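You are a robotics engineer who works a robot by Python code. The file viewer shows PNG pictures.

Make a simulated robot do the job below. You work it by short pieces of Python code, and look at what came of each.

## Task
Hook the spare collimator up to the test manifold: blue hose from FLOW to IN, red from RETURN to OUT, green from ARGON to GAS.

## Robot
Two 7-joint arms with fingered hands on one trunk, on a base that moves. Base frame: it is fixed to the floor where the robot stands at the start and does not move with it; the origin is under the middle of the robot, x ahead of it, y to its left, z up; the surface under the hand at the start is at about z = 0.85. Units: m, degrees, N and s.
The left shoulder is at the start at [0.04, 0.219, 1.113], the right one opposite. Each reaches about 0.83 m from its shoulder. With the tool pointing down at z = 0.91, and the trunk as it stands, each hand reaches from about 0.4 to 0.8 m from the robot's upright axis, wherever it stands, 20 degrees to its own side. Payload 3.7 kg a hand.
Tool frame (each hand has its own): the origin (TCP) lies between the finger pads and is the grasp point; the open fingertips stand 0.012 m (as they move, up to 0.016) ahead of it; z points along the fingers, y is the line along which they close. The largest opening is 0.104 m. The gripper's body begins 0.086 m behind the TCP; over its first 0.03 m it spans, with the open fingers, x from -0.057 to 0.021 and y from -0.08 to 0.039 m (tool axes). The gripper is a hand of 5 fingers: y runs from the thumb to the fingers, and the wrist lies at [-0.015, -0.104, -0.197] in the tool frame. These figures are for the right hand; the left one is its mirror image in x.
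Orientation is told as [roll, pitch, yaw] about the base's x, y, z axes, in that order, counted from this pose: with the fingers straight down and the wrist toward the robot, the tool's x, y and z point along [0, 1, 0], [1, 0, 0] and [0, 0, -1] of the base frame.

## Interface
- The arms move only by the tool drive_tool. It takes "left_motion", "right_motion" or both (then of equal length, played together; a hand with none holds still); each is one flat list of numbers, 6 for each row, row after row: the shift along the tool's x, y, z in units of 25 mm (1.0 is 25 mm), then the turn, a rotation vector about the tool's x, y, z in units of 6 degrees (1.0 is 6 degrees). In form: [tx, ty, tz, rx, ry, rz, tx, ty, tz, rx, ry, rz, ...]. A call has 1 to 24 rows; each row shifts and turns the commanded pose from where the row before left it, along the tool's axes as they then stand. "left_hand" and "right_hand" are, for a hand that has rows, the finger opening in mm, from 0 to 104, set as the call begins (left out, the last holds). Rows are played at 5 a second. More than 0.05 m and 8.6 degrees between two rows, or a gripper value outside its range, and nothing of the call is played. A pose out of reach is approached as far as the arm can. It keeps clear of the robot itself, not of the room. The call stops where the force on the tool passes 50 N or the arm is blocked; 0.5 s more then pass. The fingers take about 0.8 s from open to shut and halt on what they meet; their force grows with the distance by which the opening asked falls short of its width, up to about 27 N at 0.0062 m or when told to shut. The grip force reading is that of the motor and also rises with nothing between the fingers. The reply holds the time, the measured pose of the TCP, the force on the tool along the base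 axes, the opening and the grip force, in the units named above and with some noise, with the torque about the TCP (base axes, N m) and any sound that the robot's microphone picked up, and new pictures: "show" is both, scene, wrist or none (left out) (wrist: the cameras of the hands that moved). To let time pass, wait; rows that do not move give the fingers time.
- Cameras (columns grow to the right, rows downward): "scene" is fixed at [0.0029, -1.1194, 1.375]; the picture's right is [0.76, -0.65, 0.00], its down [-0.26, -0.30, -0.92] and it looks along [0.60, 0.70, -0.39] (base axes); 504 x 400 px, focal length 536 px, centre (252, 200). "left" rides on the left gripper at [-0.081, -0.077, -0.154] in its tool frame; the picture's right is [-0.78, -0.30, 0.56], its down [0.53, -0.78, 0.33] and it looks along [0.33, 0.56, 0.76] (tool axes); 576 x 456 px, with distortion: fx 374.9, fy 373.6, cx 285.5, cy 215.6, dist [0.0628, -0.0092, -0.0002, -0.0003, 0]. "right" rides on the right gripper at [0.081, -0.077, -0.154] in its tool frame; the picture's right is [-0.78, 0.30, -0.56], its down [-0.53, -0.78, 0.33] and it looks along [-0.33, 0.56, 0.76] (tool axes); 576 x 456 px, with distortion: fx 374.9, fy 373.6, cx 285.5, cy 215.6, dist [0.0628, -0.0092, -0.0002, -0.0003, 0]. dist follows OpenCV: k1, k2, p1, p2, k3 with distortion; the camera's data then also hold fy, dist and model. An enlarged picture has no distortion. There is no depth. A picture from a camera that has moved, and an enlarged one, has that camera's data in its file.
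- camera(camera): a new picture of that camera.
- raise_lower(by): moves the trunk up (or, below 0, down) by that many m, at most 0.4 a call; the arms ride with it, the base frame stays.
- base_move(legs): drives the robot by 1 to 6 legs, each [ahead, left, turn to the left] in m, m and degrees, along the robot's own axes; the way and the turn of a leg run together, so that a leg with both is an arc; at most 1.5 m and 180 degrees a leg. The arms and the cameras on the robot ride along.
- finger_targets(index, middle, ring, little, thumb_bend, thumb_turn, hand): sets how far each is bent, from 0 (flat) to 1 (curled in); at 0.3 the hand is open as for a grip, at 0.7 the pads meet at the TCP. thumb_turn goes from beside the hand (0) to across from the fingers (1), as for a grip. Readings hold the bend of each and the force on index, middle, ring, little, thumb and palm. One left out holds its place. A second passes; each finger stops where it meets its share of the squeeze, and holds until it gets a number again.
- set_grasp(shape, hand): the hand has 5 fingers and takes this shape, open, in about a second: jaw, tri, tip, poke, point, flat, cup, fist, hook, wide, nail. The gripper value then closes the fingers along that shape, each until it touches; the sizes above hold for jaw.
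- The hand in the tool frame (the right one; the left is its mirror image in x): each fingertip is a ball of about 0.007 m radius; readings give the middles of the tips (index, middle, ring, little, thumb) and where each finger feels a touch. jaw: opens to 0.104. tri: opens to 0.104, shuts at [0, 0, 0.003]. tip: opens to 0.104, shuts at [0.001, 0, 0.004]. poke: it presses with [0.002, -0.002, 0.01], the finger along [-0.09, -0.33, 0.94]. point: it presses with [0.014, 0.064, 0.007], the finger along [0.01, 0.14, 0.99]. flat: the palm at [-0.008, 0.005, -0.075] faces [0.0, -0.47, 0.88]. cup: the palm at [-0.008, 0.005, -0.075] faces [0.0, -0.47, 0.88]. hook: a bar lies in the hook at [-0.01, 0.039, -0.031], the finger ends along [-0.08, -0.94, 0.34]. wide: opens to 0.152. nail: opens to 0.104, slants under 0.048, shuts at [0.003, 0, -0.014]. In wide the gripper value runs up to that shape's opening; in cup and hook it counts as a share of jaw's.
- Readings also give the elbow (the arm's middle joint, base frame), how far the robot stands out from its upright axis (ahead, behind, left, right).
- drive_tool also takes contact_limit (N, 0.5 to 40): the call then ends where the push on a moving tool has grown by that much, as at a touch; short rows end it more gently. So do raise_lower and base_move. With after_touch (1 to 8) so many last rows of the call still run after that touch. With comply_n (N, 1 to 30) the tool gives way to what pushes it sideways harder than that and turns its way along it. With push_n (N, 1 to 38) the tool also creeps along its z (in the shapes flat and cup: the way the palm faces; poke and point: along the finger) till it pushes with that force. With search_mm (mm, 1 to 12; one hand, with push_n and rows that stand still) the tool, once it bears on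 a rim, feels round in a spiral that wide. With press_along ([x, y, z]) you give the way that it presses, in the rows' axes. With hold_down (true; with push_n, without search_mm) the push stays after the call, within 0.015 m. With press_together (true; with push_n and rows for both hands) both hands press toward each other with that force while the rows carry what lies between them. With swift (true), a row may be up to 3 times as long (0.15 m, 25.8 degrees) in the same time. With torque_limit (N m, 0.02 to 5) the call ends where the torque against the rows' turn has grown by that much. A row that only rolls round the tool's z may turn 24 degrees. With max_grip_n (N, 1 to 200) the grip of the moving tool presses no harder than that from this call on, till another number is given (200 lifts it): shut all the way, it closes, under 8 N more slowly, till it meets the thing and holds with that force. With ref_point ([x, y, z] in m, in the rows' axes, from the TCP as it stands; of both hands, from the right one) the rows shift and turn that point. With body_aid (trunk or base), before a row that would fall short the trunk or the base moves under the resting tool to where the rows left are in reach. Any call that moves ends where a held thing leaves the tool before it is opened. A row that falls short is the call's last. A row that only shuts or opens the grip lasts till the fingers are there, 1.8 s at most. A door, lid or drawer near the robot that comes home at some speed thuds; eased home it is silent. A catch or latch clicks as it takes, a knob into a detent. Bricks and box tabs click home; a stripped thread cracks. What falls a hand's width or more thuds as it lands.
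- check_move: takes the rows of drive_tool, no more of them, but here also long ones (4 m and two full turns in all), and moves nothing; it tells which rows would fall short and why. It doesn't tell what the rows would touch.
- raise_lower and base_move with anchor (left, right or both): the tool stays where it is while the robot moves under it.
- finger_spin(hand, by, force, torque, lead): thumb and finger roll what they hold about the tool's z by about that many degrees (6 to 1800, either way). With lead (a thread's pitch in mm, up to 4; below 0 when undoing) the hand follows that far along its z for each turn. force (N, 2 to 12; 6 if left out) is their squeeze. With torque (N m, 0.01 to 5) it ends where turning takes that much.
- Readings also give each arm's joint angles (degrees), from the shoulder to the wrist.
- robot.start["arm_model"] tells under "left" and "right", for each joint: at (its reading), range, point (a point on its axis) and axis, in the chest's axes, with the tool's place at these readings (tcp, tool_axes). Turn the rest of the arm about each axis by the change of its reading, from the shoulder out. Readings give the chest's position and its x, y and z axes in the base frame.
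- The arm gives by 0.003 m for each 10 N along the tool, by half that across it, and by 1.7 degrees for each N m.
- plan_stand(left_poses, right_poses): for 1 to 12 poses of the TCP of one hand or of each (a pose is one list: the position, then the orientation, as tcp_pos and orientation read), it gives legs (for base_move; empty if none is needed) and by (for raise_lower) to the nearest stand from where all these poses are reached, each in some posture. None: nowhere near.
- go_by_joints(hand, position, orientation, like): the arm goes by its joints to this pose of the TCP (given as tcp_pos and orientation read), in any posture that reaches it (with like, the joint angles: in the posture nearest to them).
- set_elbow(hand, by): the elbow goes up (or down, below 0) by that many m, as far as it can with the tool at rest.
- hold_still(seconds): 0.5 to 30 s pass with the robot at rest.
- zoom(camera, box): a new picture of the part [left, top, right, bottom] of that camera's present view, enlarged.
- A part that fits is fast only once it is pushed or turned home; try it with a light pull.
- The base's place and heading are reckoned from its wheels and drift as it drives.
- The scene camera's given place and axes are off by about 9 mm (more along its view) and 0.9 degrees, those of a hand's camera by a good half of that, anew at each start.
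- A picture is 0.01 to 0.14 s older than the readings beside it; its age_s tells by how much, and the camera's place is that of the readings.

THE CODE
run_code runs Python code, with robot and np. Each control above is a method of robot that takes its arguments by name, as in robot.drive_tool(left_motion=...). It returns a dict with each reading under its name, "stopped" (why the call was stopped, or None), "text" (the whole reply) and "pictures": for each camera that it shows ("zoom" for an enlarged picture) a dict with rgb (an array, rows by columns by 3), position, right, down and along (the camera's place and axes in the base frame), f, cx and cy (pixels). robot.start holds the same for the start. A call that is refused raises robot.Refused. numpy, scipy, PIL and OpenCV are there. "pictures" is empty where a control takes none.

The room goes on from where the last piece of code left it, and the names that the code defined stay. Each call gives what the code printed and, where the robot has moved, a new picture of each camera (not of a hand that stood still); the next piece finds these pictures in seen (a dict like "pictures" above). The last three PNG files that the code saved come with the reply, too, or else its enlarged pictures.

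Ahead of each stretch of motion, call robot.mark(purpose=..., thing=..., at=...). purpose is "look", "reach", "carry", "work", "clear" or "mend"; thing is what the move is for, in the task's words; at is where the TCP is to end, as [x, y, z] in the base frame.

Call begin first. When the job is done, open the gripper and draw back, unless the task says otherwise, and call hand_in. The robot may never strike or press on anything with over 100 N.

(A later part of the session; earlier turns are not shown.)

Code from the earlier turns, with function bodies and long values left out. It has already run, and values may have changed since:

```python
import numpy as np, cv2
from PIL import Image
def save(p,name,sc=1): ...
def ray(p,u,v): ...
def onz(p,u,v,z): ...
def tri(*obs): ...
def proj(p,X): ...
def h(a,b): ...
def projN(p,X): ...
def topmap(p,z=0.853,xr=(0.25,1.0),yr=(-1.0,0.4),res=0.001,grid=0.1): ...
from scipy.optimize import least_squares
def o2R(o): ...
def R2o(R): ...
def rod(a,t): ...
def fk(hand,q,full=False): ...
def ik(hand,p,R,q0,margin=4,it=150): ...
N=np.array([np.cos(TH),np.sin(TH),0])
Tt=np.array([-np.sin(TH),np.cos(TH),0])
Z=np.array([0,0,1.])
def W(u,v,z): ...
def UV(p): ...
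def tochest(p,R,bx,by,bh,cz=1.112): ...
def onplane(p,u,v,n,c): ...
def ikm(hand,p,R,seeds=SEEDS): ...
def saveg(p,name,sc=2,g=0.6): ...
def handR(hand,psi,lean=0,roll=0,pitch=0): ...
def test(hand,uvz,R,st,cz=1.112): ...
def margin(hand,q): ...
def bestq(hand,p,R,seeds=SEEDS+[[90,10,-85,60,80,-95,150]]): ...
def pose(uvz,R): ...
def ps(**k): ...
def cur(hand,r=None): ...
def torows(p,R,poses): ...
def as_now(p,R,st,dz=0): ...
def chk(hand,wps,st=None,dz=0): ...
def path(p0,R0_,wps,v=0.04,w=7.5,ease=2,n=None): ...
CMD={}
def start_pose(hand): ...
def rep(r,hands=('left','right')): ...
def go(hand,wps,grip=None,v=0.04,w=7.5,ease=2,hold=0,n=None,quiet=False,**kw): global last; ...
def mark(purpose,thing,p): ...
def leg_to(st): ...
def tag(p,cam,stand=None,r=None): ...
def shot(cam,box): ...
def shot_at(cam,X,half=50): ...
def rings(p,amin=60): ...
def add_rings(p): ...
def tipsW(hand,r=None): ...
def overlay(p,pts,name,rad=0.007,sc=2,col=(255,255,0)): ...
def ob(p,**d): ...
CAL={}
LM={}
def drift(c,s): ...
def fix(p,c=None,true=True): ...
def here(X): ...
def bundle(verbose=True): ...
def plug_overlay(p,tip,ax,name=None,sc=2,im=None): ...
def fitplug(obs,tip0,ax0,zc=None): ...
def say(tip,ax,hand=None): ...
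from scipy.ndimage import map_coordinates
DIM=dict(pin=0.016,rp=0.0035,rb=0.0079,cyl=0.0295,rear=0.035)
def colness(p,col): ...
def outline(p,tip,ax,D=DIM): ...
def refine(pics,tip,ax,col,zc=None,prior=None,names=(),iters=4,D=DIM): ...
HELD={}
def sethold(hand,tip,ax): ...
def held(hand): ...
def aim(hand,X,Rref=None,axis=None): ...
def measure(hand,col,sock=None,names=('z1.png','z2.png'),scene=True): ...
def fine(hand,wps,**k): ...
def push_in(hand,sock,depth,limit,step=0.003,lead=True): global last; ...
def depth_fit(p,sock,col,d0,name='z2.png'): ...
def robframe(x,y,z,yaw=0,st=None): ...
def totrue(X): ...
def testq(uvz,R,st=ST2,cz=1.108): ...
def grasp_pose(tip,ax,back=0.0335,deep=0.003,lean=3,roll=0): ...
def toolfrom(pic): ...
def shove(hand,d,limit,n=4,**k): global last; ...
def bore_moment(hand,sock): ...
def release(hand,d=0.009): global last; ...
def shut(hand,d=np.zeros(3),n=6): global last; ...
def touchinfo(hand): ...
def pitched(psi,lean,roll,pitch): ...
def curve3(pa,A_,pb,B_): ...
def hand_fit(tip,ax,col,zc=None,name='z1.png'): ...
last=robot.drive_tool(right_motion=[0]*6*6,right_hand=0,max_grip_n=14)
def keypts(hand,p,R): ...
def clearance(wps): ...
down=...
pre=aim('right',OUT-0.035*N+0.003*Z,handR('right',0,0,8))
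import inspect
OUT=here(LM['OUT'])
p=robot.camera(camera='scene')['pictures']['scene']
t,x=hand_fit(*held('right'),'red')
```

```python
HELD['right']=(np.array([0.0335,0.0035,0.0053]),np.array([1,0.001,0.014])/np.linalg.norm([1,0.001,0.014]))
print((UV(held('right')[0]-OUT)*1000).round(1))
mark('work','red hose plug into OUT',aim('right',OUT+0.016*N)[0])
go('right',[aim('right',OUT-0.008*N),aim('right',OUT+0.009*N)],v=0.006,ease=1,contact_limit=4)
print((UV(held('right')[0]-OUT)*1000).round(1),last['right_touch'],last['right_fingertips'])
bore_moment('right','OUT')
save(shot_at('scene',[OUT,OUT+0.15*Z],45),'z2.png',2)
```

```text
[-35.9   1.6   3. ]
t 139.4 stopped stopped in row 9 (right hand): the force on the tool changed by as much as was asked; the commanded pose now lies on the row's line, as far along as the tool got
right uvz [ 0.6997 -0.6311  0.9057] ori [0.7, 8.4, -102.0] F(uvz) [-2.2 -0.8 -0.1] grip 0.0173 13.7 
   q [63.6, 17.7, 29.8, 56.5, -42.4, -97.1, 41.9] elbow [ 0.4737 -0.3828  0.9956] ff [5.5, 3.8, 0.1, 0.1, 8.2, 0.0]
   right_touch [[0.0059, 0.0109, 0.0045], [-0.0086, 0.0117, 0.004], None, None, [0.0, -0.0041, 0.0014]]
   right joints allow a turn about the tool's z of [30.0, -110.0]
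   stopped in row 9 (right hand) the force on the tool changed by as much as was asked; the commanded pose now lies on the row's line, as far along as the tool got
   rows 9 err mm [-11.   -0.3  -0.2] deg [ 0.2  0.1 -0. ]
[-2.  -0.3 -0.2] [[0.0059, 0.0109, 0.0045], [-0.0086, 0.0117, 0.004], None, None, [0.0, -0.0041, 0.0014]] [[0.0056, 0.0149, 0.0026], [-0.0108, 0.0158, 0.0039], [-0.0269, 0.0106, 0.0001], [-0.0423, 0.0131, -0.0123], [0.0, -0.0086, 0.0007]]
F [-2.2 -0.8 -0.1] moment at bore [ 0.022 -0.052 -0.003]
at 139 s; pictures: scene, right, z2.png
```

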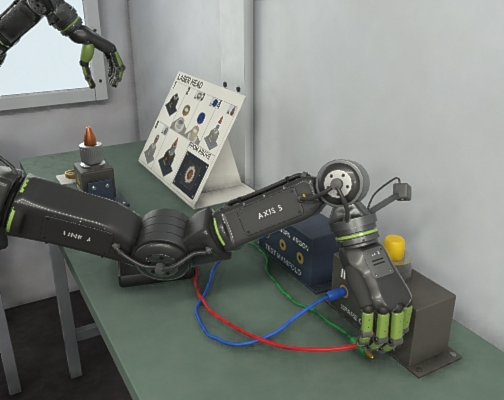

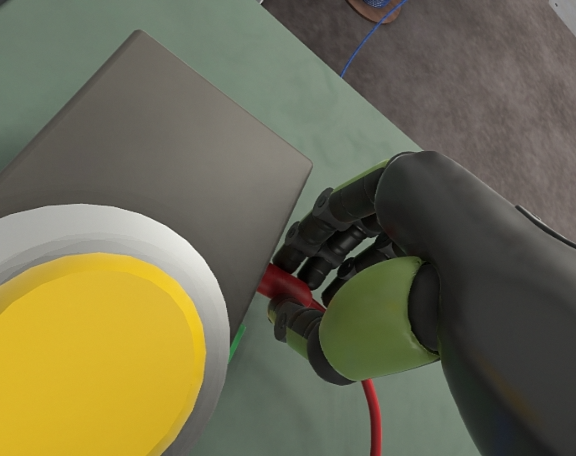

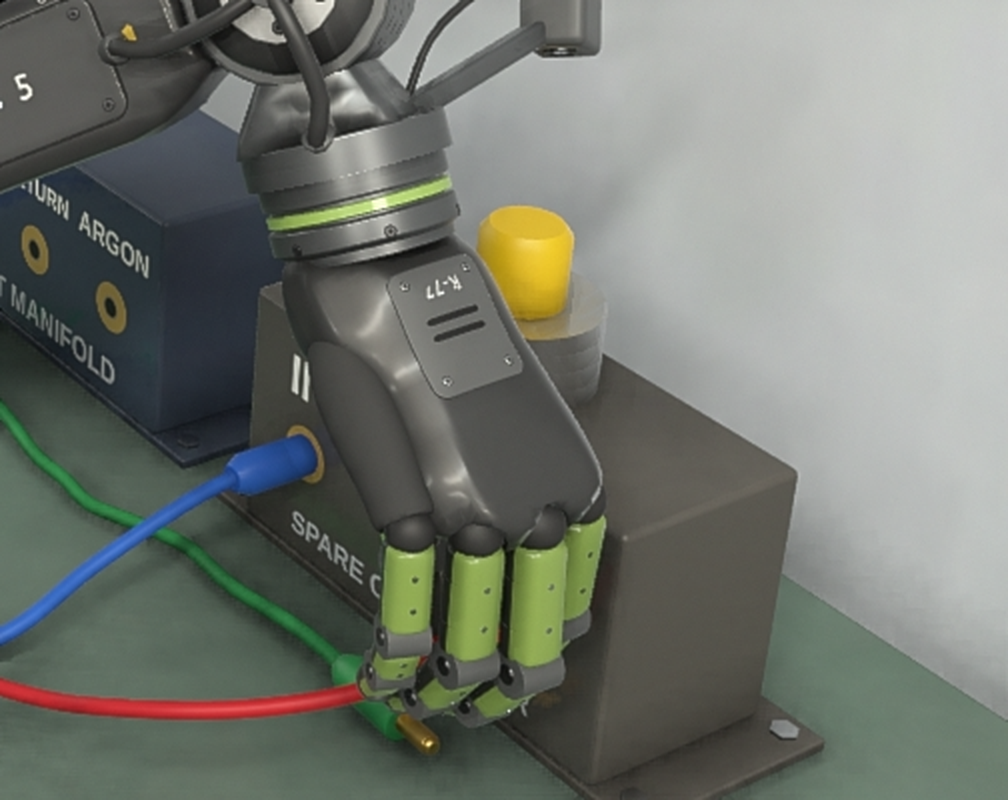

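```python
last=robot.hold_still(seconds=0.5);print(UV(last['right_mean force']) if 'right_mean force' in last else None,UV(last['right_wrist_force']),UV(last['right_wrist_torque']),last['right_touch'])
q=fix(shot_at('scene',[OUT,OUT-0.05*N],14),true=False);plug_overlay(q,*held('right'),'z2.png')
tip,ax=held('right')
q=fix(shot_at('right',[tip+0.0*ax,tip-0.06*ax],30),true=False);plug_overlay(q,tip,ax,'z1.png')
print(UV(LM['OUT']),UV(here(LM['IN'])),UV(here(LM['GAS'])),UV(OUT))
```

```text
[-1.7274 -0.5307 -0.8   ] [-2.4307 -0.1077 -0.1   ] [-0.0154 -0.0237 -0.05  ] [[0.0057, 0.0113, 0.0033], [-0.0082, 0.0105, 0.0041], None, None, [0.0002, -0.0049, 0.0024]]
[ 0.7309 -0.6298  0.9006] [ 0.7351 -0.514   0.9006] [ 0.7352 -0.5738  0.9006] [ 0.7352 -0.6336  0.9006]
at 140 s; pictures: scene, z2.png, z1.png
```

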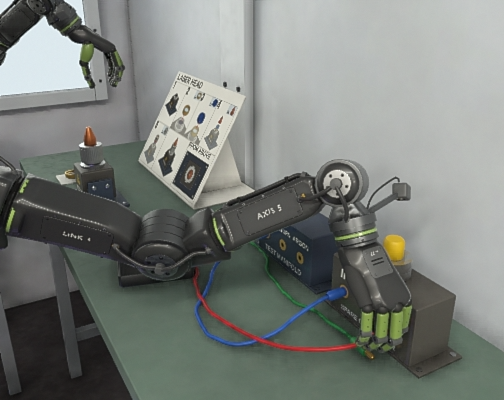

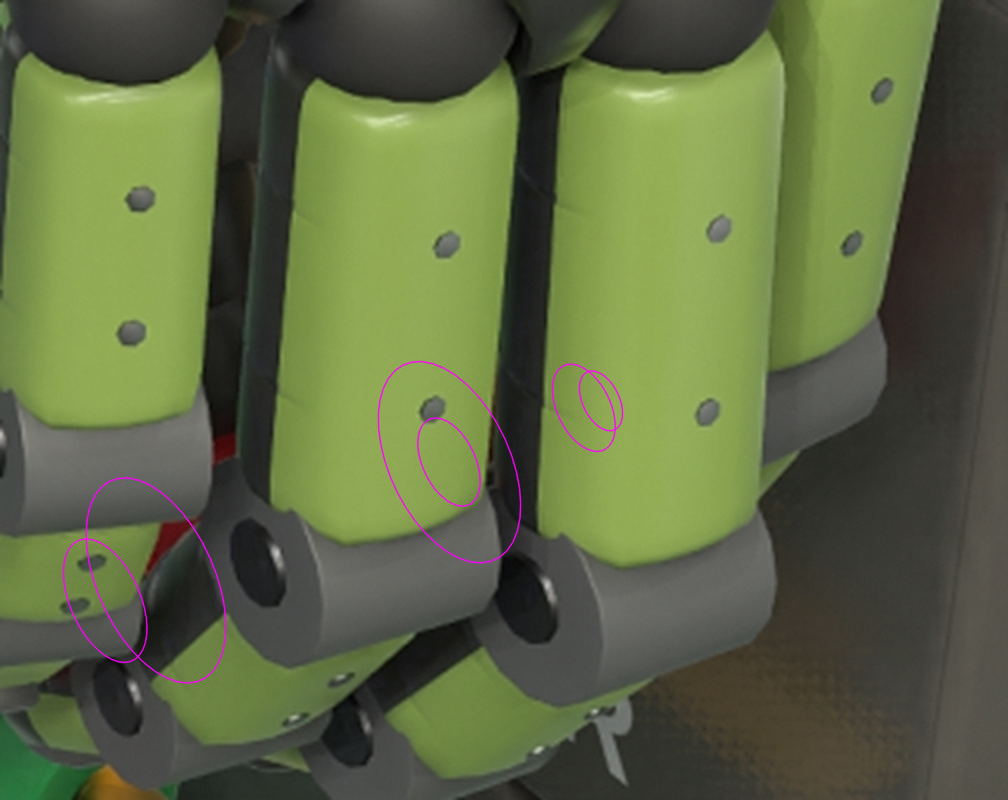

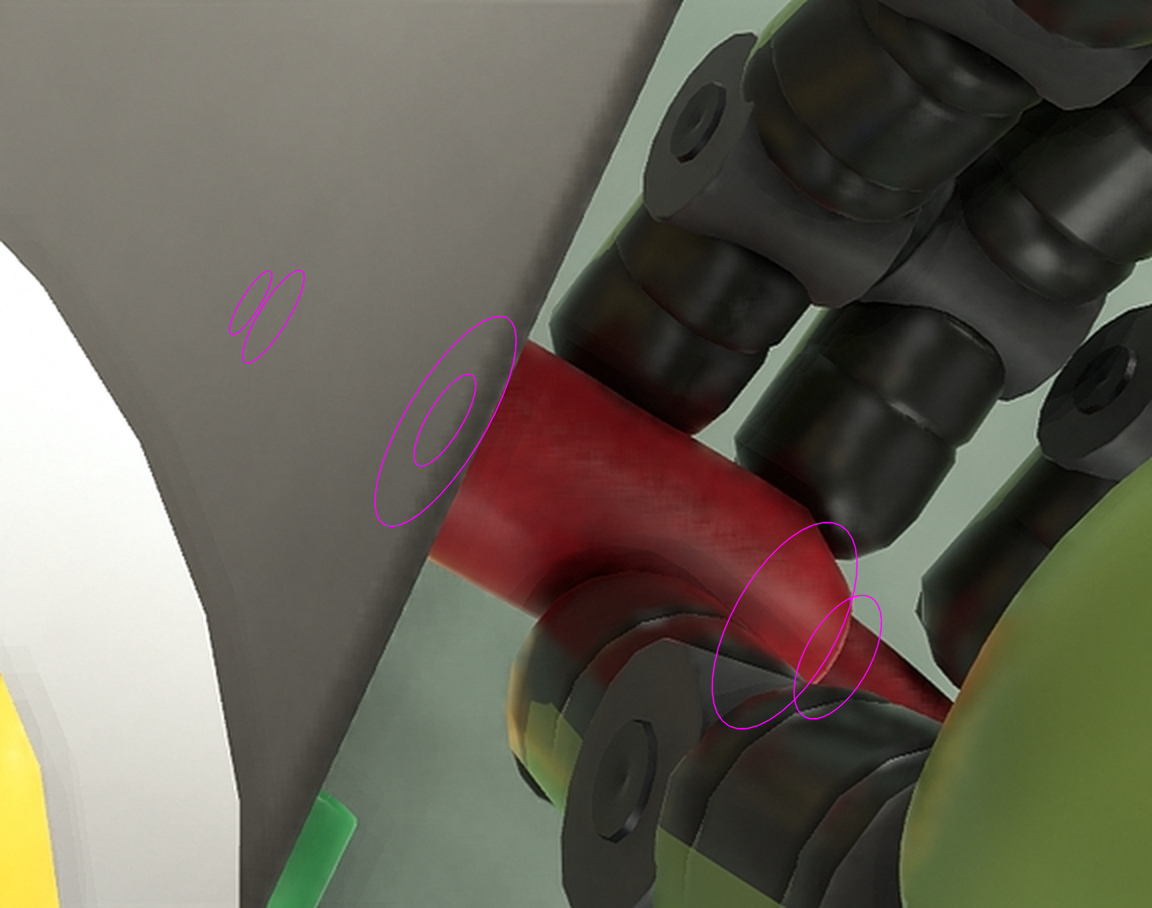

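```python
print(DIM)
P=[];
for i in range(8):
    r=robot.camera(camera='right');pp=r['pictures']['right'];P.append(np.r_[UV(np.array(pp['position'])),pp['along']])
    if i==0:print([k for k in r], {k:v for k,v in pp.items() if k!='rgb'})
print(np.array(P).round(4))
```

```text
{'pin': 0.016, 'rp': 0.0036, 'rb': 0.0081, 'cyl': 0.027, 'rear': 0.034}
['stopped', 'text', 'taken', 'pictures'] {'position': array([ 0.6427, -0.7256,  1.0701]), 'right': array([-0.843 , -0.2027,  0.4982]), 'down': array([-0.3501,  0.91  , -0.2221]), 'along': array([-0.4083, -0.3616, -0.8382]), 'f': 374.9, 'cx': 285.5, 'cy': 215.6, 'fy': 373.6, 'dist': array([ 0.0628, -0.0092, -0.0002, -0.0003,  0.    ]), 'model': 'radial', 'age_s': 0.022}
[[ 0.7795 -0.5761  1.0701 -0.4083 -0.3616 -0.8382]
 [ 0.7795 -0.5761  1.0701 -0.4083 -0.3616 -0.8382]
 [ 0.7795 -0.5761  1.0701 -0.4083 -0.3616 -0.8382]
 [ 0.7795 -0.5761  1.0701 -0.4083 -0.3616 -0.8382]
 [ 0.7795 -0.5761  1.0701 -0.4083 -0.3616 -0.8382]
 [ 0.7795 -0.5761  1.0701 -0.4083 -0.3616 -0.8382]
 [ 0.7795 -0.5761  1.0701 -0.4083 -0.3616 -0.8382]
 [ 0.7795 -0.5761  1.0701 -0.4083 -0.3616 -0.8382]]
at 140 s; pictures: none, as the robot has not moved
```

```python
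def allpics(o,depth=0,seenid=None):
    seenid=set() if seenid is None else seenid
    if id(o) in seenid or depth>3:return
    seenid.add(id(o))
    if isinstance(o,dict):
        if 'rgb' in o and 'position' in o:yield o;return
        for v in list(o.values()):yield from allpics(v,depth+1,seenid)
    elif isinstance(o,(list,tuple)):
        for v in o:yield from allpics(v,depth+1,seenid)
ap=[a for a in allpics({k:v for k,v in globals().items() if isinstance(v,(dict,list,tuple)) and not k.startswith('_')}) if a.get('cam')=='right' and 'tcp' in a]
print(len(ap))
for a in ap:
    p_,R_=a['tcp'];A=np.stack([a['right'],a['down'],a['along']],1)
    print((R_.T@(a['position']-p_)*1000).round(1),(R_.T@A[:,2]).round(4),(R_.T@A[:,0]).round(4),round(a['f']),a['rgb'].shape)
print(CAL['right'])
z=shot_at('right',[tip+0.0*ax,tip-0.06*ax],30);print({k:v for k,v in z.items() if k!='rgb'})
```

```text
13
[  80.6  -76.6 -157. ] [-0.3322  0.5555  0.7622] [-0.7754  0.2993 -0.556 ] 594 (454, 576, 3)
[  84.8  -76.6 -157.9] [-0.3272  0.558   0.7626] [-0.7764  0.3011 -0.5536] 1415 (454, 576, 3)
[  84.1  -78.5 -158.1] [-0.3294  0.5573  0.7622] [-0.7758  0.3004 -0.5549] 530 (454, 576, 3)
[  84.1  -78.5 -158.1] [-0.3294  0.5573  0.7622] [-0.7758  0.3004 -0.5549] 1712 (454, 576, 3)
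[  81.5  -76.  -156.5] [-0.3346  0.5569  0.7602] [-0.7752  0.2961 -0.558 ] 962 (454, 576, 3)
[  81.9  -77.7 -154.9] [-0.3367  0.555   0.7607] [-0.7743  0.2966 -0.559 ] 1562 (454, 576, 3)
[  81.5  -76.  -156.5] [-0.3346  0.5569  0.7602] [-0.7752  0.2961 -0.558 ] 928 (454, 576, 3)
[  82.7  -76.6 -157.7] [-0.3291  0.5573  0.7623] [-0.7751  0.3017 -0.5551] 1333 (454, 576, 3)
[  81.6  -78.8 -153.1] [-0.3358  0.556   0.7604] [-0.7761  0.294  -0.5577] 1179 (454, 576, 3)
[  81.6  -79.2 -154.7] [-0.3357  0.5556  0.7607] [-0.775   0.296  -0.5583] 375 (456, 576, 3)
[  83.3  -78.4 -154.4] [-0.3341  0.5559  0.7611] [-0.7752  0.2973 -0.5574] 663 (454, 576, 3)
[  81.9  -77.7 -154.9] [-0.3367  0.555   0.7607] [-0.7743  0.2966 -0.559 ] 1064 (454, 576, 3)
[  81.6  -79.2 -154.7] [-0.3357  0.5556  0.7607] [-0.775   0.296  -0.5583] 530 (454, 576, 3)
[ 0.0002 -0.003  -0.003   0.0042 -0.0052 -0.0018]
{'position': array([ 0.6427, -0.7256,  1.0701]), 'right': array([-0.843 , -0.2027,  0.4982]), 'down': array([-0.3501,  0.91  , -0.2221]), 'along': array([-0.4083, -0.3616, -0.8382]), 'f': 1415.0, 'cx': 325.3, 'cy': -4.1, 'age_s': 0.022, 'cam': 'right', 'stand': 2, 'tcp': (array([ 0.5528, -0.7614,  0.905 ]), array([[ 0.9777, -0.2057,  0.0423],
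       [-0.2096, -0.9677,  0.1403],
       [ 0.0121, -0.1461, -0.9892]]))}
at 140 s; pictures: 317_zoom.png
```

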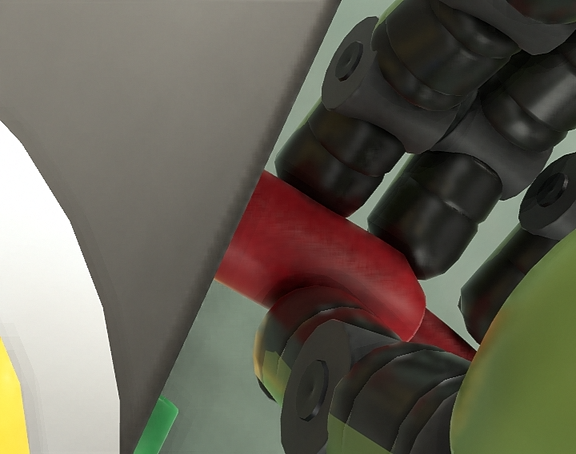

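```python
import os,glob
print(sorted(glob.glob('*.png'),key=os.path.getmtime)[-12:],os.getcwd())
zs=fix(shot('scene',[365,225,470,385]),true=False);save(zs,'z2.png',2)
hr=fix(tag(robot.camera(camera='right')['pictures']['right'],'right'),true=False);save(hr,'z1.png',2)
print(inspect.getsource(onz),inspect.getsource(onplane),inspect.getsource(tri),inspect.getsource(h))
```

```text
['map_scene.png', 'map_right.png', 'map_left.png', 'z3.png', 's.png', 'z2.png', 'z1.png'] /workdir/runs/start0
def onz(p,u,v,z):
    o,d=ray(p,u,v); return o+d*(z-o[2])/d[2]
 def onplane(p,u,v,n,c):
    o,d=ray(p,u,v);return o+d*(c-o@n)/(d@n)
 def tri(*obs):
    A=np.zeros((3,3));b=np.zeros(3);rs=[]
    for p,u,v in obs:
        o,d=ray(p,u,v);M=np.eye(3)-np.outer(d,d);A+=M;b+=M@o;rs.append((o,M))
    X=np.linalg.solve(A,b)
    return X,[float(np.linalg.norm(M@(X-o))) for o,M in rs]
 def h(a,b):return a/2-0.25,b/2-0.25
at 140 s; pictures: z2.png, z1.png
```

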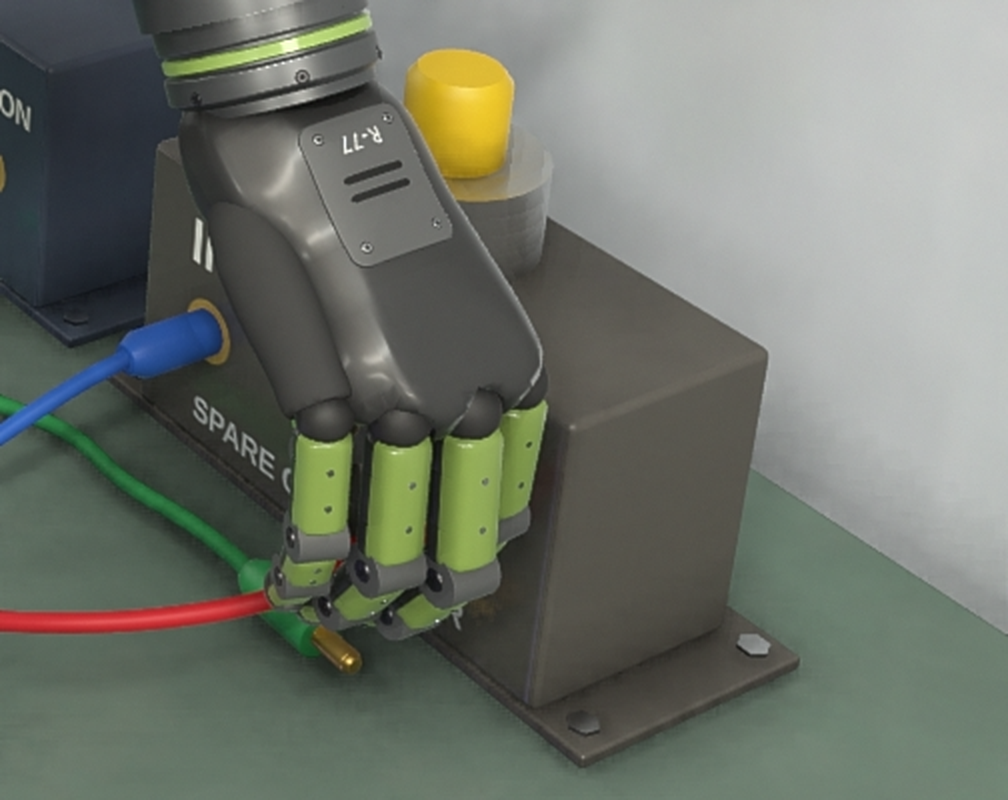

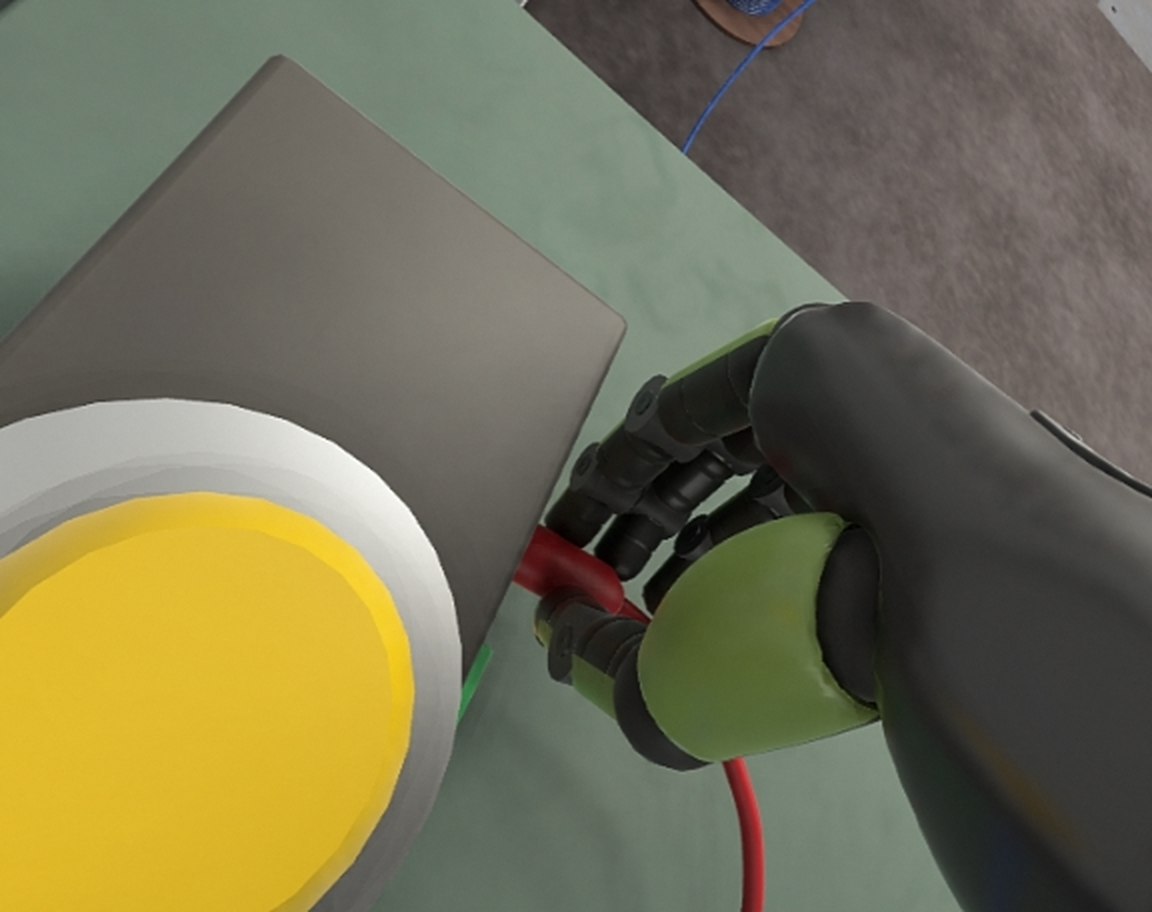

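```python
u0=0.7352
FR=onplane(zs,*h(571,425),N,u0);FL=onplane(zs,*h(157,143),N,u0);FRb=onplane(zs,*h(531,709),N,u0)
RR=onz(zs,*h(770,351),FR[2]);print(UV(FR),UV(FL),UV(FRb),UV(RR))
print(UV(onplane(zs,*h(207,331),N,u0)),'IN ring centre')
print('cap top',UV(onplane(zs,*h(461,68),N,(UV(FR)[0]+UV(RR)[0])/2)))
for nm,a,b in (('FR',(571,425),(629,321)),('RR',(770,351),(278,50))):
    X,e=tri((zs,*h(*a)),(hr,*h(*b)));print(nm,UV(X),e,'hand ray on z=.95',UV(onz(hr,*h(*b),0.9505)))
for b in ((460,718),(545,510),(0,345),(140,190),(450,187)):print(b,UV(onz(hr,*h(*b),0.9505)))
col=[(0,430),(77,406),(164,398),(243,405),(313,431),(375,474),(420,530),(448,595),(461,660)]
for zc in (0.975,0.98,0.985):
    Pq=np.array([UV(onz(hr,*h(*b),zc))[:2] for b in col]);s=least_squares(lambda x:np.linalg.norm(Pq-x[:2],axis=1)-x[2],[0.77,-0.575,0.03]);print(zc,s.x.round(4),abs(s.fun).max())
```

```text
[ 0.7352 -0.6677  0.9559] [ 0.7352 -0.4813  0.9558] [ 0.7352 -0.6674  0.8574] [ 0.8121 -0.6693  0.9559]
[ 0.7352 -0.5132  0.9004] IN ring centre
cap top [ 0.7737 -0.5752  1.0155]
FR [ 0.7359 -0.6674  0.9555] [0.0002659317274969887, 0.0002659317274970831] hand ray on z=.95 [ 0.7342 -0.6715  0.9505]
RR [ 0.8139 -0.6681  0.9547] [0.000148775518695266, 0.00014877551869537747] hand ray on z=.95 [ 0.8152 -0.6714  0.9505]
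(460, 718) [ 0.732  -0.5866  0.9505]
(545, 510) [ 0.7337 -0.6249  0.9505]
(0, 345) [ 0.8153 -0.6036  0.9505]
(140, 190) [ 0.816  -0.6343  0.9505]
(450, 187) [ 0.7793 -0.6708  0.9505]
0.975 [ 0.7744 -0.5744  0.0333] 0.00030667050540381796
0.98 [ 0.7748 -0.5746  0.0316] 0.0002910814405396103
0.985 [ 0.7752 -0.5747  0.0299] 0.0002754923906593057
at 140 s; pictures: none, as the robot has not moved
```

```python
tip,ax=held('right')
q=fix(shot_at('right',[tip+0.0*ax,tip-0.06*ax],30),true=False)
c=colness(q,'red');m=(c>0.5).astype('u1')
cs=max(cv2.findContours(m,cv2.RETR_EXTERNAL,cv2.CHAIN_APPROX_NONE)[0],key=len)[:,0]
im=q['rgb'].copy();im[cs[:,1],cs[:,0]]=(255,255,0);Image.fromarray(im).resize((1152,908),Image.LANCZOS).save('z1.png')
def edge_pts(a,b,nrm,n=12):
    out=[]
    for t in np.linspace(0,1,n):
        u=np.array(h(*a))*(1-t)+np.array(h(*b))*t;ts=np.linspace(-5,5,41);uv=u+np.outer(ts,nrm)
        f=map_coordinates(c,uv[:,::-1].T,order=1);hi,lo=f[:6].mean(),f[-6:].mean();i=np.argmax(f<(hi+lo)/2)
        out.append(uv[i-1]+(uv[i]-uv[i-1])*(f[i-1]-(hi+lo)/2)/max(f[i-1]-f[i],1e-6))
    return np.array(out)
nr=np.array([0.49,-0.87])
E1=edge_pts((532,343),(790,496),nr);E2=edge_pts((436,560),(530,609),-nr)
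def dist_ray_axis(uv,X,a):
    o,d=ray(q,*uv);n_=np.cross(d,a);n_/=np.linalg.norm(n_);return abs((X-o)@n_)
for zc in (0.898,0.900,0.902,0.904,0.906):
    def res(x):
        X=W(0.71,x[0],zc);a=N+x[1]*Tt
        return [(dist_ray_axis(uv,X,a/np.linalg.norm(a))-x[2])*1000 for uv in np.r_[E1,E2]]
    s=least_squares(res,[-0.633,0,0.008],x_scale=[.001,.02,.001]);X=W(0.71,s.x[0],zc)
    rear=onz(q,*h(830,645),zc)
    print(zc,'v at .71: %.4f slope %.3f r %.4f  v at face %.4f'%(*s.x,s.x[0]+0.025*s.x[1]),abs(s.fun).max().round(2),'rear',UV(rear),'cam range %.4f'%np.linalg.norm(X-q['position']))
print('cam',UV(q['position']))
```

```text
0.898 v at .71: -0.6327 slope 0.023 r 0.0079  v at face -0.6321 0.2 rear [ 0.6819 -0.6335  0.898 ] cam range 0.1975
0.9 v at .71: -0.6321 slope 0.023 r 0.0078  v at face -0.6315 0.19 rear [ 0.6831 -0.6329  0.9   ] cam range 0.1955
0.902 v at .71: -0.6314 slope 0.023 r 0.0078  v at face -0.6309 0.19 rear [ 0.6842 -0.6322  0.902 ] cam range 0.1936
0.904 v at .71: -0.6308 slope 0.023 r 0.0077  v at face -0.6303 0.19 rear [ 0.6854 -0.6316  0.904 ] cam range 0.1916
0.906 v at .71: -0.6302 slope 0.023 r 0.0076  v at face -0.6296 0.19 rear [ 0.6865 -0.631   0.906 ] cam range 0.1897
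cam [ 0.7819 -0.5773  1.0734]
at 140 s; pictures: z1.png
```

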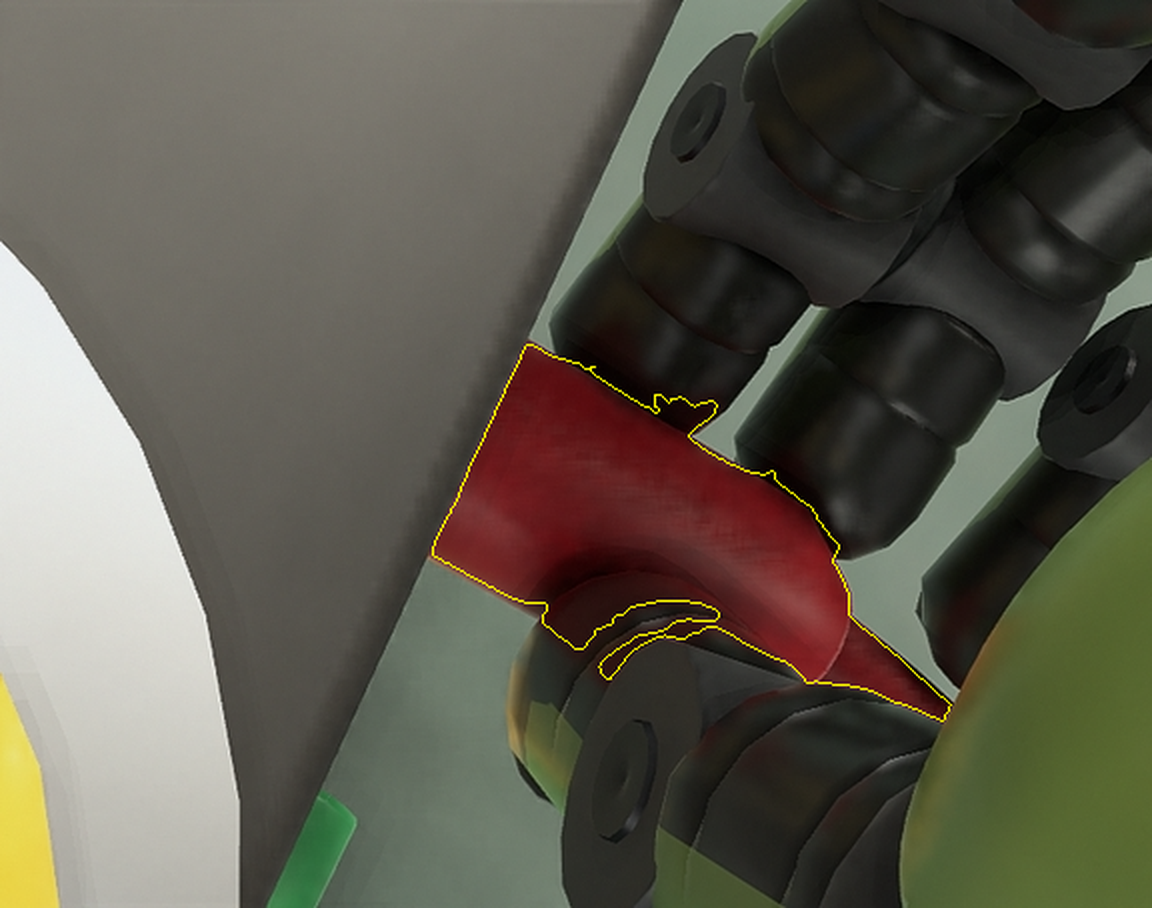

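```python
p,R=cur('right');p=W(0.6994,-0.6305,0.9053)
pm,Rm=cur('right')
pl=[(p-0.002*N-0.0012*Tt,R),(p-0.002*N-0.0028*Tt,R)]+[(p+d*N-0.0028*Tt,R) for d in (0.001,0.004,0.007,0.010)]
last=robot.drive_tool(right_motion=torows(p,R,pl),contact_limit=5);CMD.pop('right',None);rep(last,('right',))
print((UV(held('right')[0]-OUT)*1000).round(1),last['right_fingertips']);bore_moment('right','OUT')
```

```text
t 141.8 stopped stopped in row 6 (right hand): the force on the tool changed by as much as was asked; the commanded pose now lies on the row's line, as far along as the tool got
right uvz [ 0.706  -0.6335  0.9052] ori [0.6, 8.4, -101.9] F(uvz) [-0.8 -0.3 -1.3] grip 0.0168 13.9 
   q [65.1, 18.3, 29.5, 53.4, -42.5, -95.9, 42.9] elbow [ 0.4759 -0.389   1.0068] ff [5.6, 3.2, 0.0, 0.0, 8.3, 0.0]
   right_touch [[0.0057, 0.0107, 0.0042], [-0.0088, 0.0115, 0.0046], None, None, [0.0013, -0.0042, 0.0024]]
   right joints allow a turn about the tool's z of [20.0, -110.0]
   stopped in row 6 (right hand) the force on the tool changed by as much as was asked; the commanded pose now lies on the row's line, as far along as the tool got
[ 4.3 -2.6 -0.8] [[0.0056, 0.0149, 0.0026], [-0.0109, 0.0155, 0.0033], [-0.0269, 0.0106, 0.0001], [-0.0423, 0.0131, -0.0123], [0.0005, -0.0085, 0.0012]]
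F [-0.8 -0.3 -1.3] moment at bore [ 0.019 -0.034 -0.001]
at 142 s; pictures: scene, right
```

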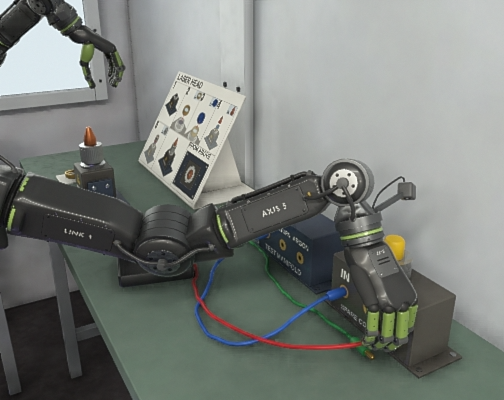

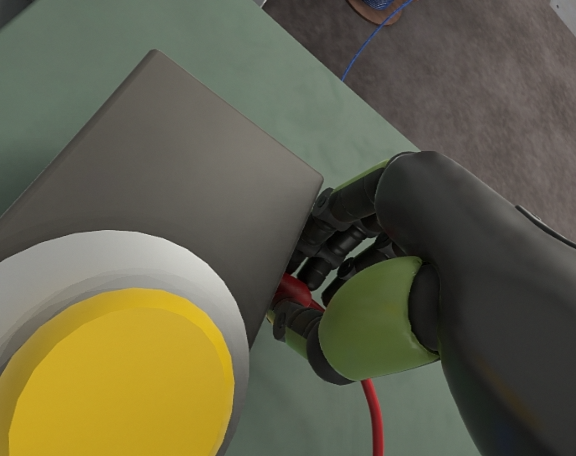

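```python
p,R=cur('right')
pl=[(p+0.0005*N,R),(p+0.001*N,R)]+[(p+d*N+0.08*d*Z,R) for d in (0.003,0.006,0.009,0.012,0.014)]
last=robot.drive_tool(right_motion=torows(p,R,pl),right_hand=0,max_grip_n=24,contact_limit=19);CMD.pop('right',None);rep(last,('right',))
print((UV(held('right')[0]-OUT)*1000).round(1),last['right_fingertips']);bore_moment('right','OUT')
save(shot_at('scene',[OUT,OUT-0.05*N+0.05*Z],30),'z2.png',2)
```

```text
t 143.7 stopped None
right uvz [ 0.7132 -0.6335  0.9074] ori [0.3, 8.2, -102.4] F(uvz) [-12.9  -0.9   2.5] grip 0.0093 12.3 
   q [67.6, 18.8, 28.7, 48.1, -43.4, -94.4, 45.5] elbow [ 0.4819 -0.3891  1.019 ] ff [10.7, 6.5, 0.1, 0.0, 16.8, 0.0]
   right_touch [[0.006, 0.0101, 0.0056], [-0.0122, 0.0112, 0.0055], None, None, [-0.0035, -0.0039, 0.0031]]
   right joints allow a turn about the tool's z of [20.0, -110.0]
[11.5 -2.9  1.2] [[0.0057, 0.014, 0.0043], [-0.0105, 0.0164, 0.0049], [-0.028, 0.0078, 0.0009], [-0.0425, 0.0097, -0.0116], [-0.0043, -0.0071, 0.0012]]
F [-12.9  -0.9   2.5] moment at bore [ 0.029  0.066 -0.054]
at 144 s; pictures: scene, right, z2.png
```

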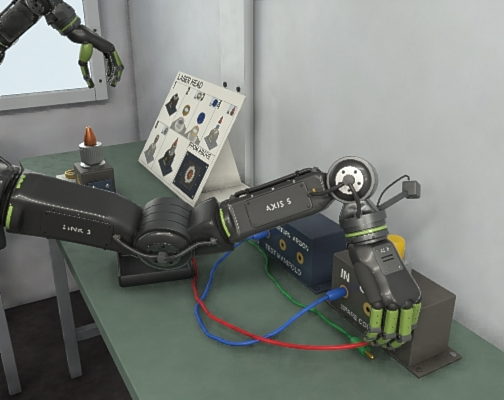

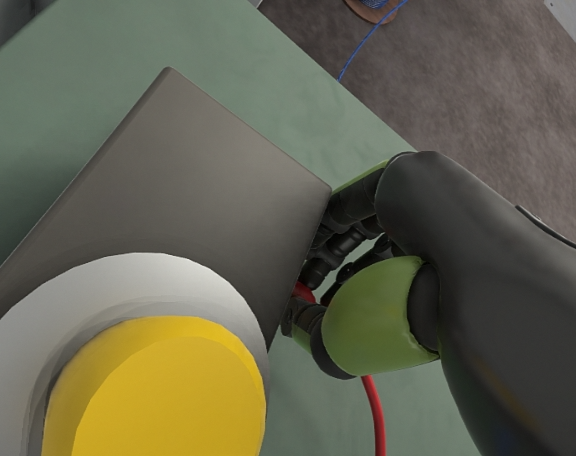

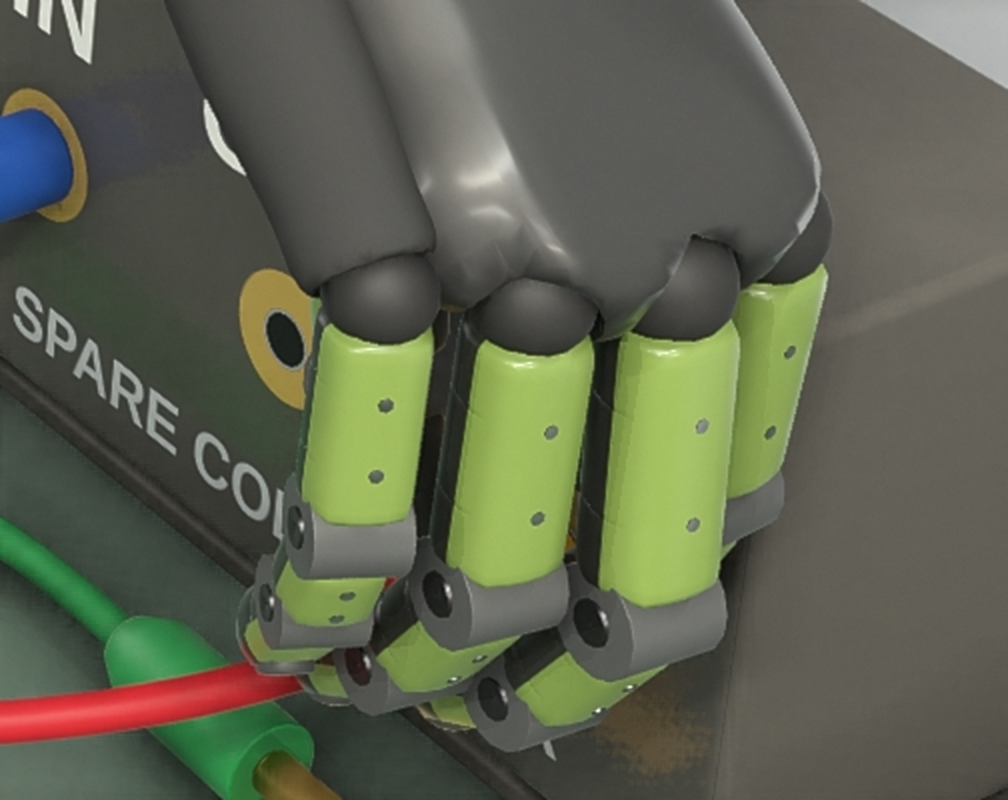

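```python
p,R=cur('right')
pl=[(p+W(a,b,c)-W(0,0,0),R) for a,b,c in ((0.001,0.0004,0.0008),(0.003,0.0007,0.0012),(0.005,0.0008,0.0015),(0.007,0.0008,0.0017),(0.007,0.0008,0.0017))]
last=robot.drive_tool(right_motion=torows(p,R,pl),contact_limit=9);CMD.pop('right',None);rep(last,('right',))
print((UV(held('right')[0]-OUT)*1000).round(1),last['right_fingertips']);bore_moment('right','OUT')
save(shot_at('scene',[OUT,OUT-0.05*N+0.05*Z],30),'z2.png',2)
```

```text
t 145.0 stopped None
right uvz [ 0.7199 -0.6337  0.9109] ori [0.8, 8.3, -102.7] F(uvz) [-14.   -2.4   4.2] grip 0.0073 5.3 
   q [69.4, 19.1, 28.3, 45.2, -43.7, -93.5, 47.0] elbow [ 0.4849 -0.3934  1.0253] ff [11.2, 2.2, 0.0, 0.0, 7.7, 0.0]
   right_touch [[0.0154, 0.0295, -0.0431], [-0.0113, 0.0075, 0.009], None, None, [-0.0048, -0.0018, 0.0067]]
   right joints allow a turn about the tool's z of [20.0, -100.0]
[18.2 -3.3  5. ] [[0.0054, 0.0112, 0.0043], [-0.0108, 0.0124, 0.004], [-0.027, 0.0062, -0.0004], [-0.0434, 0.0091, -0.0124], [-0.0033, -0.0043, 0.0007]]
F [-14.   -2.4   4.2] moment at bore [ 0.05  -0.278 -0.193]
at 145 s; pictures: scene, right, z2.png
```

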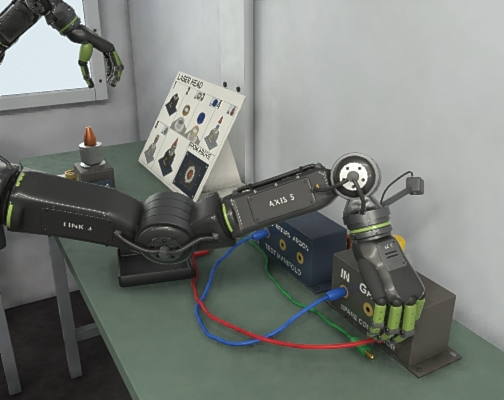

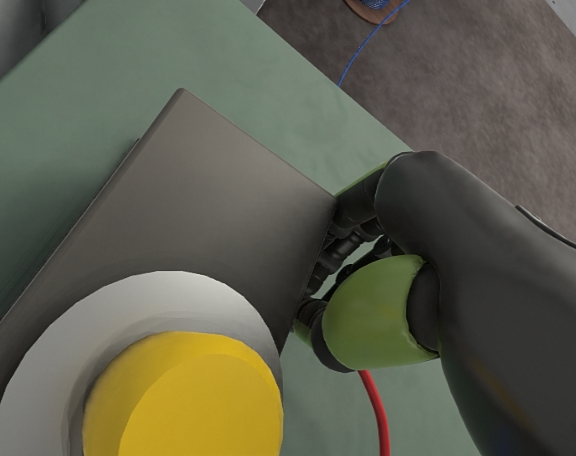

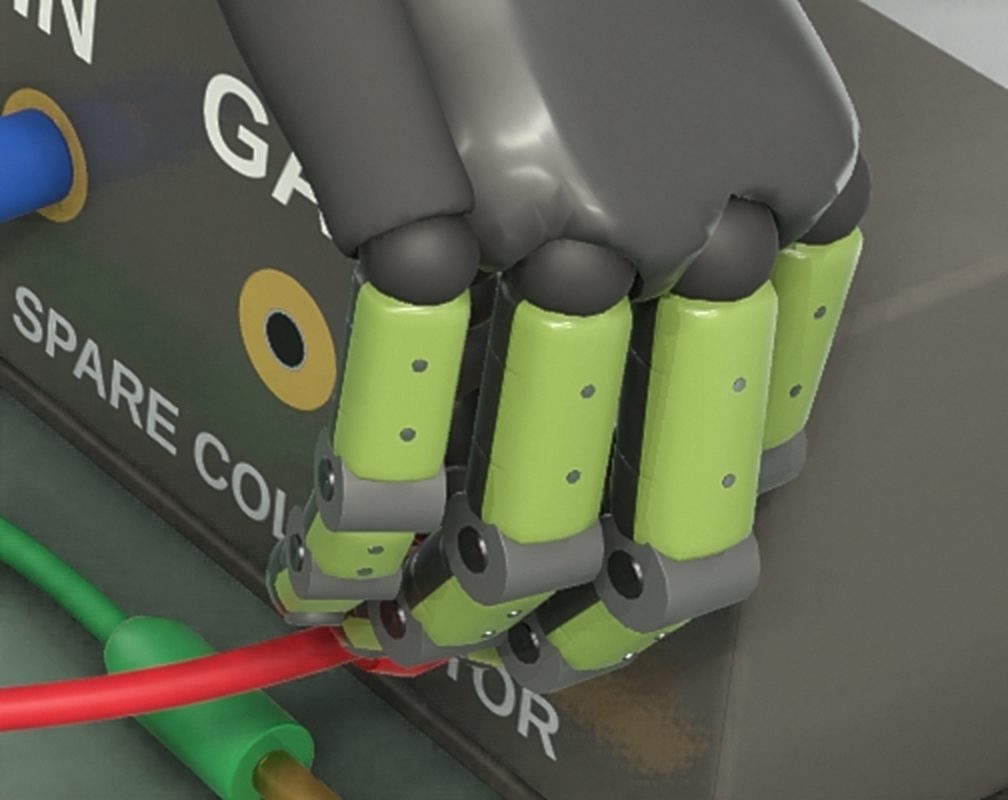

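```python
p,R=cur('right');D=lambda a,b,c:W(a,b,c)-W(0,0,0)
mark('mend','red hose plug at OUT',W(0.705,-0.6335,0.9015))
pl=[(p+D(*d),R) for d in ((-0.002,0,0),(-0.009,-0.0004,-0.0005),(-0.017,-0.0008,-0.003),(-0.022,-0.0008,-0.0065),(-0.022,-0.0008,-0.0065))]
last=robot.drive_tool(right_motion=torows(p,R,pl),right_hand=30);CMD.pop('right',None);rep(last,('right',))
zs=fix(shot_at('scene',[OUT,OUT-0.05*N],20),true=False);plug_overlay(zs,OUT+0.011*N,N,'z2.png')
q=fix(shot_at('right',[OUT,OUT-0.06*N],30),true=False);plug_overlay(q,OUT+0.011*N-0.0009*Tt,N,'z1.png')
p_,R_=cur('right');print((R_.T@(q['position']-p_)*1000).round(1))
```

```text
t 146.2 stopped None
right uvz [ 0.7052 -0.6317  0.9019] ori [0.8, 8.2, -101.9] F(uvz) [-0.3  0.   0.5] grip 0.0309 0.1 
   q [64.1, 18.0, 29.6, 54.5, -42.2, -95.9, 43.0] elbow [ 0.4781 -0.3841  0.9973] ff [0.0, 0.0, 0.0, 0.0, 0.0, 0.1]
   right joints allow a turn about the tool's z of [20.0, -110.0]
[  82.   -75.4 -157.2]
at 146 s; pictures: scene, right, z2.png, z1.png
```

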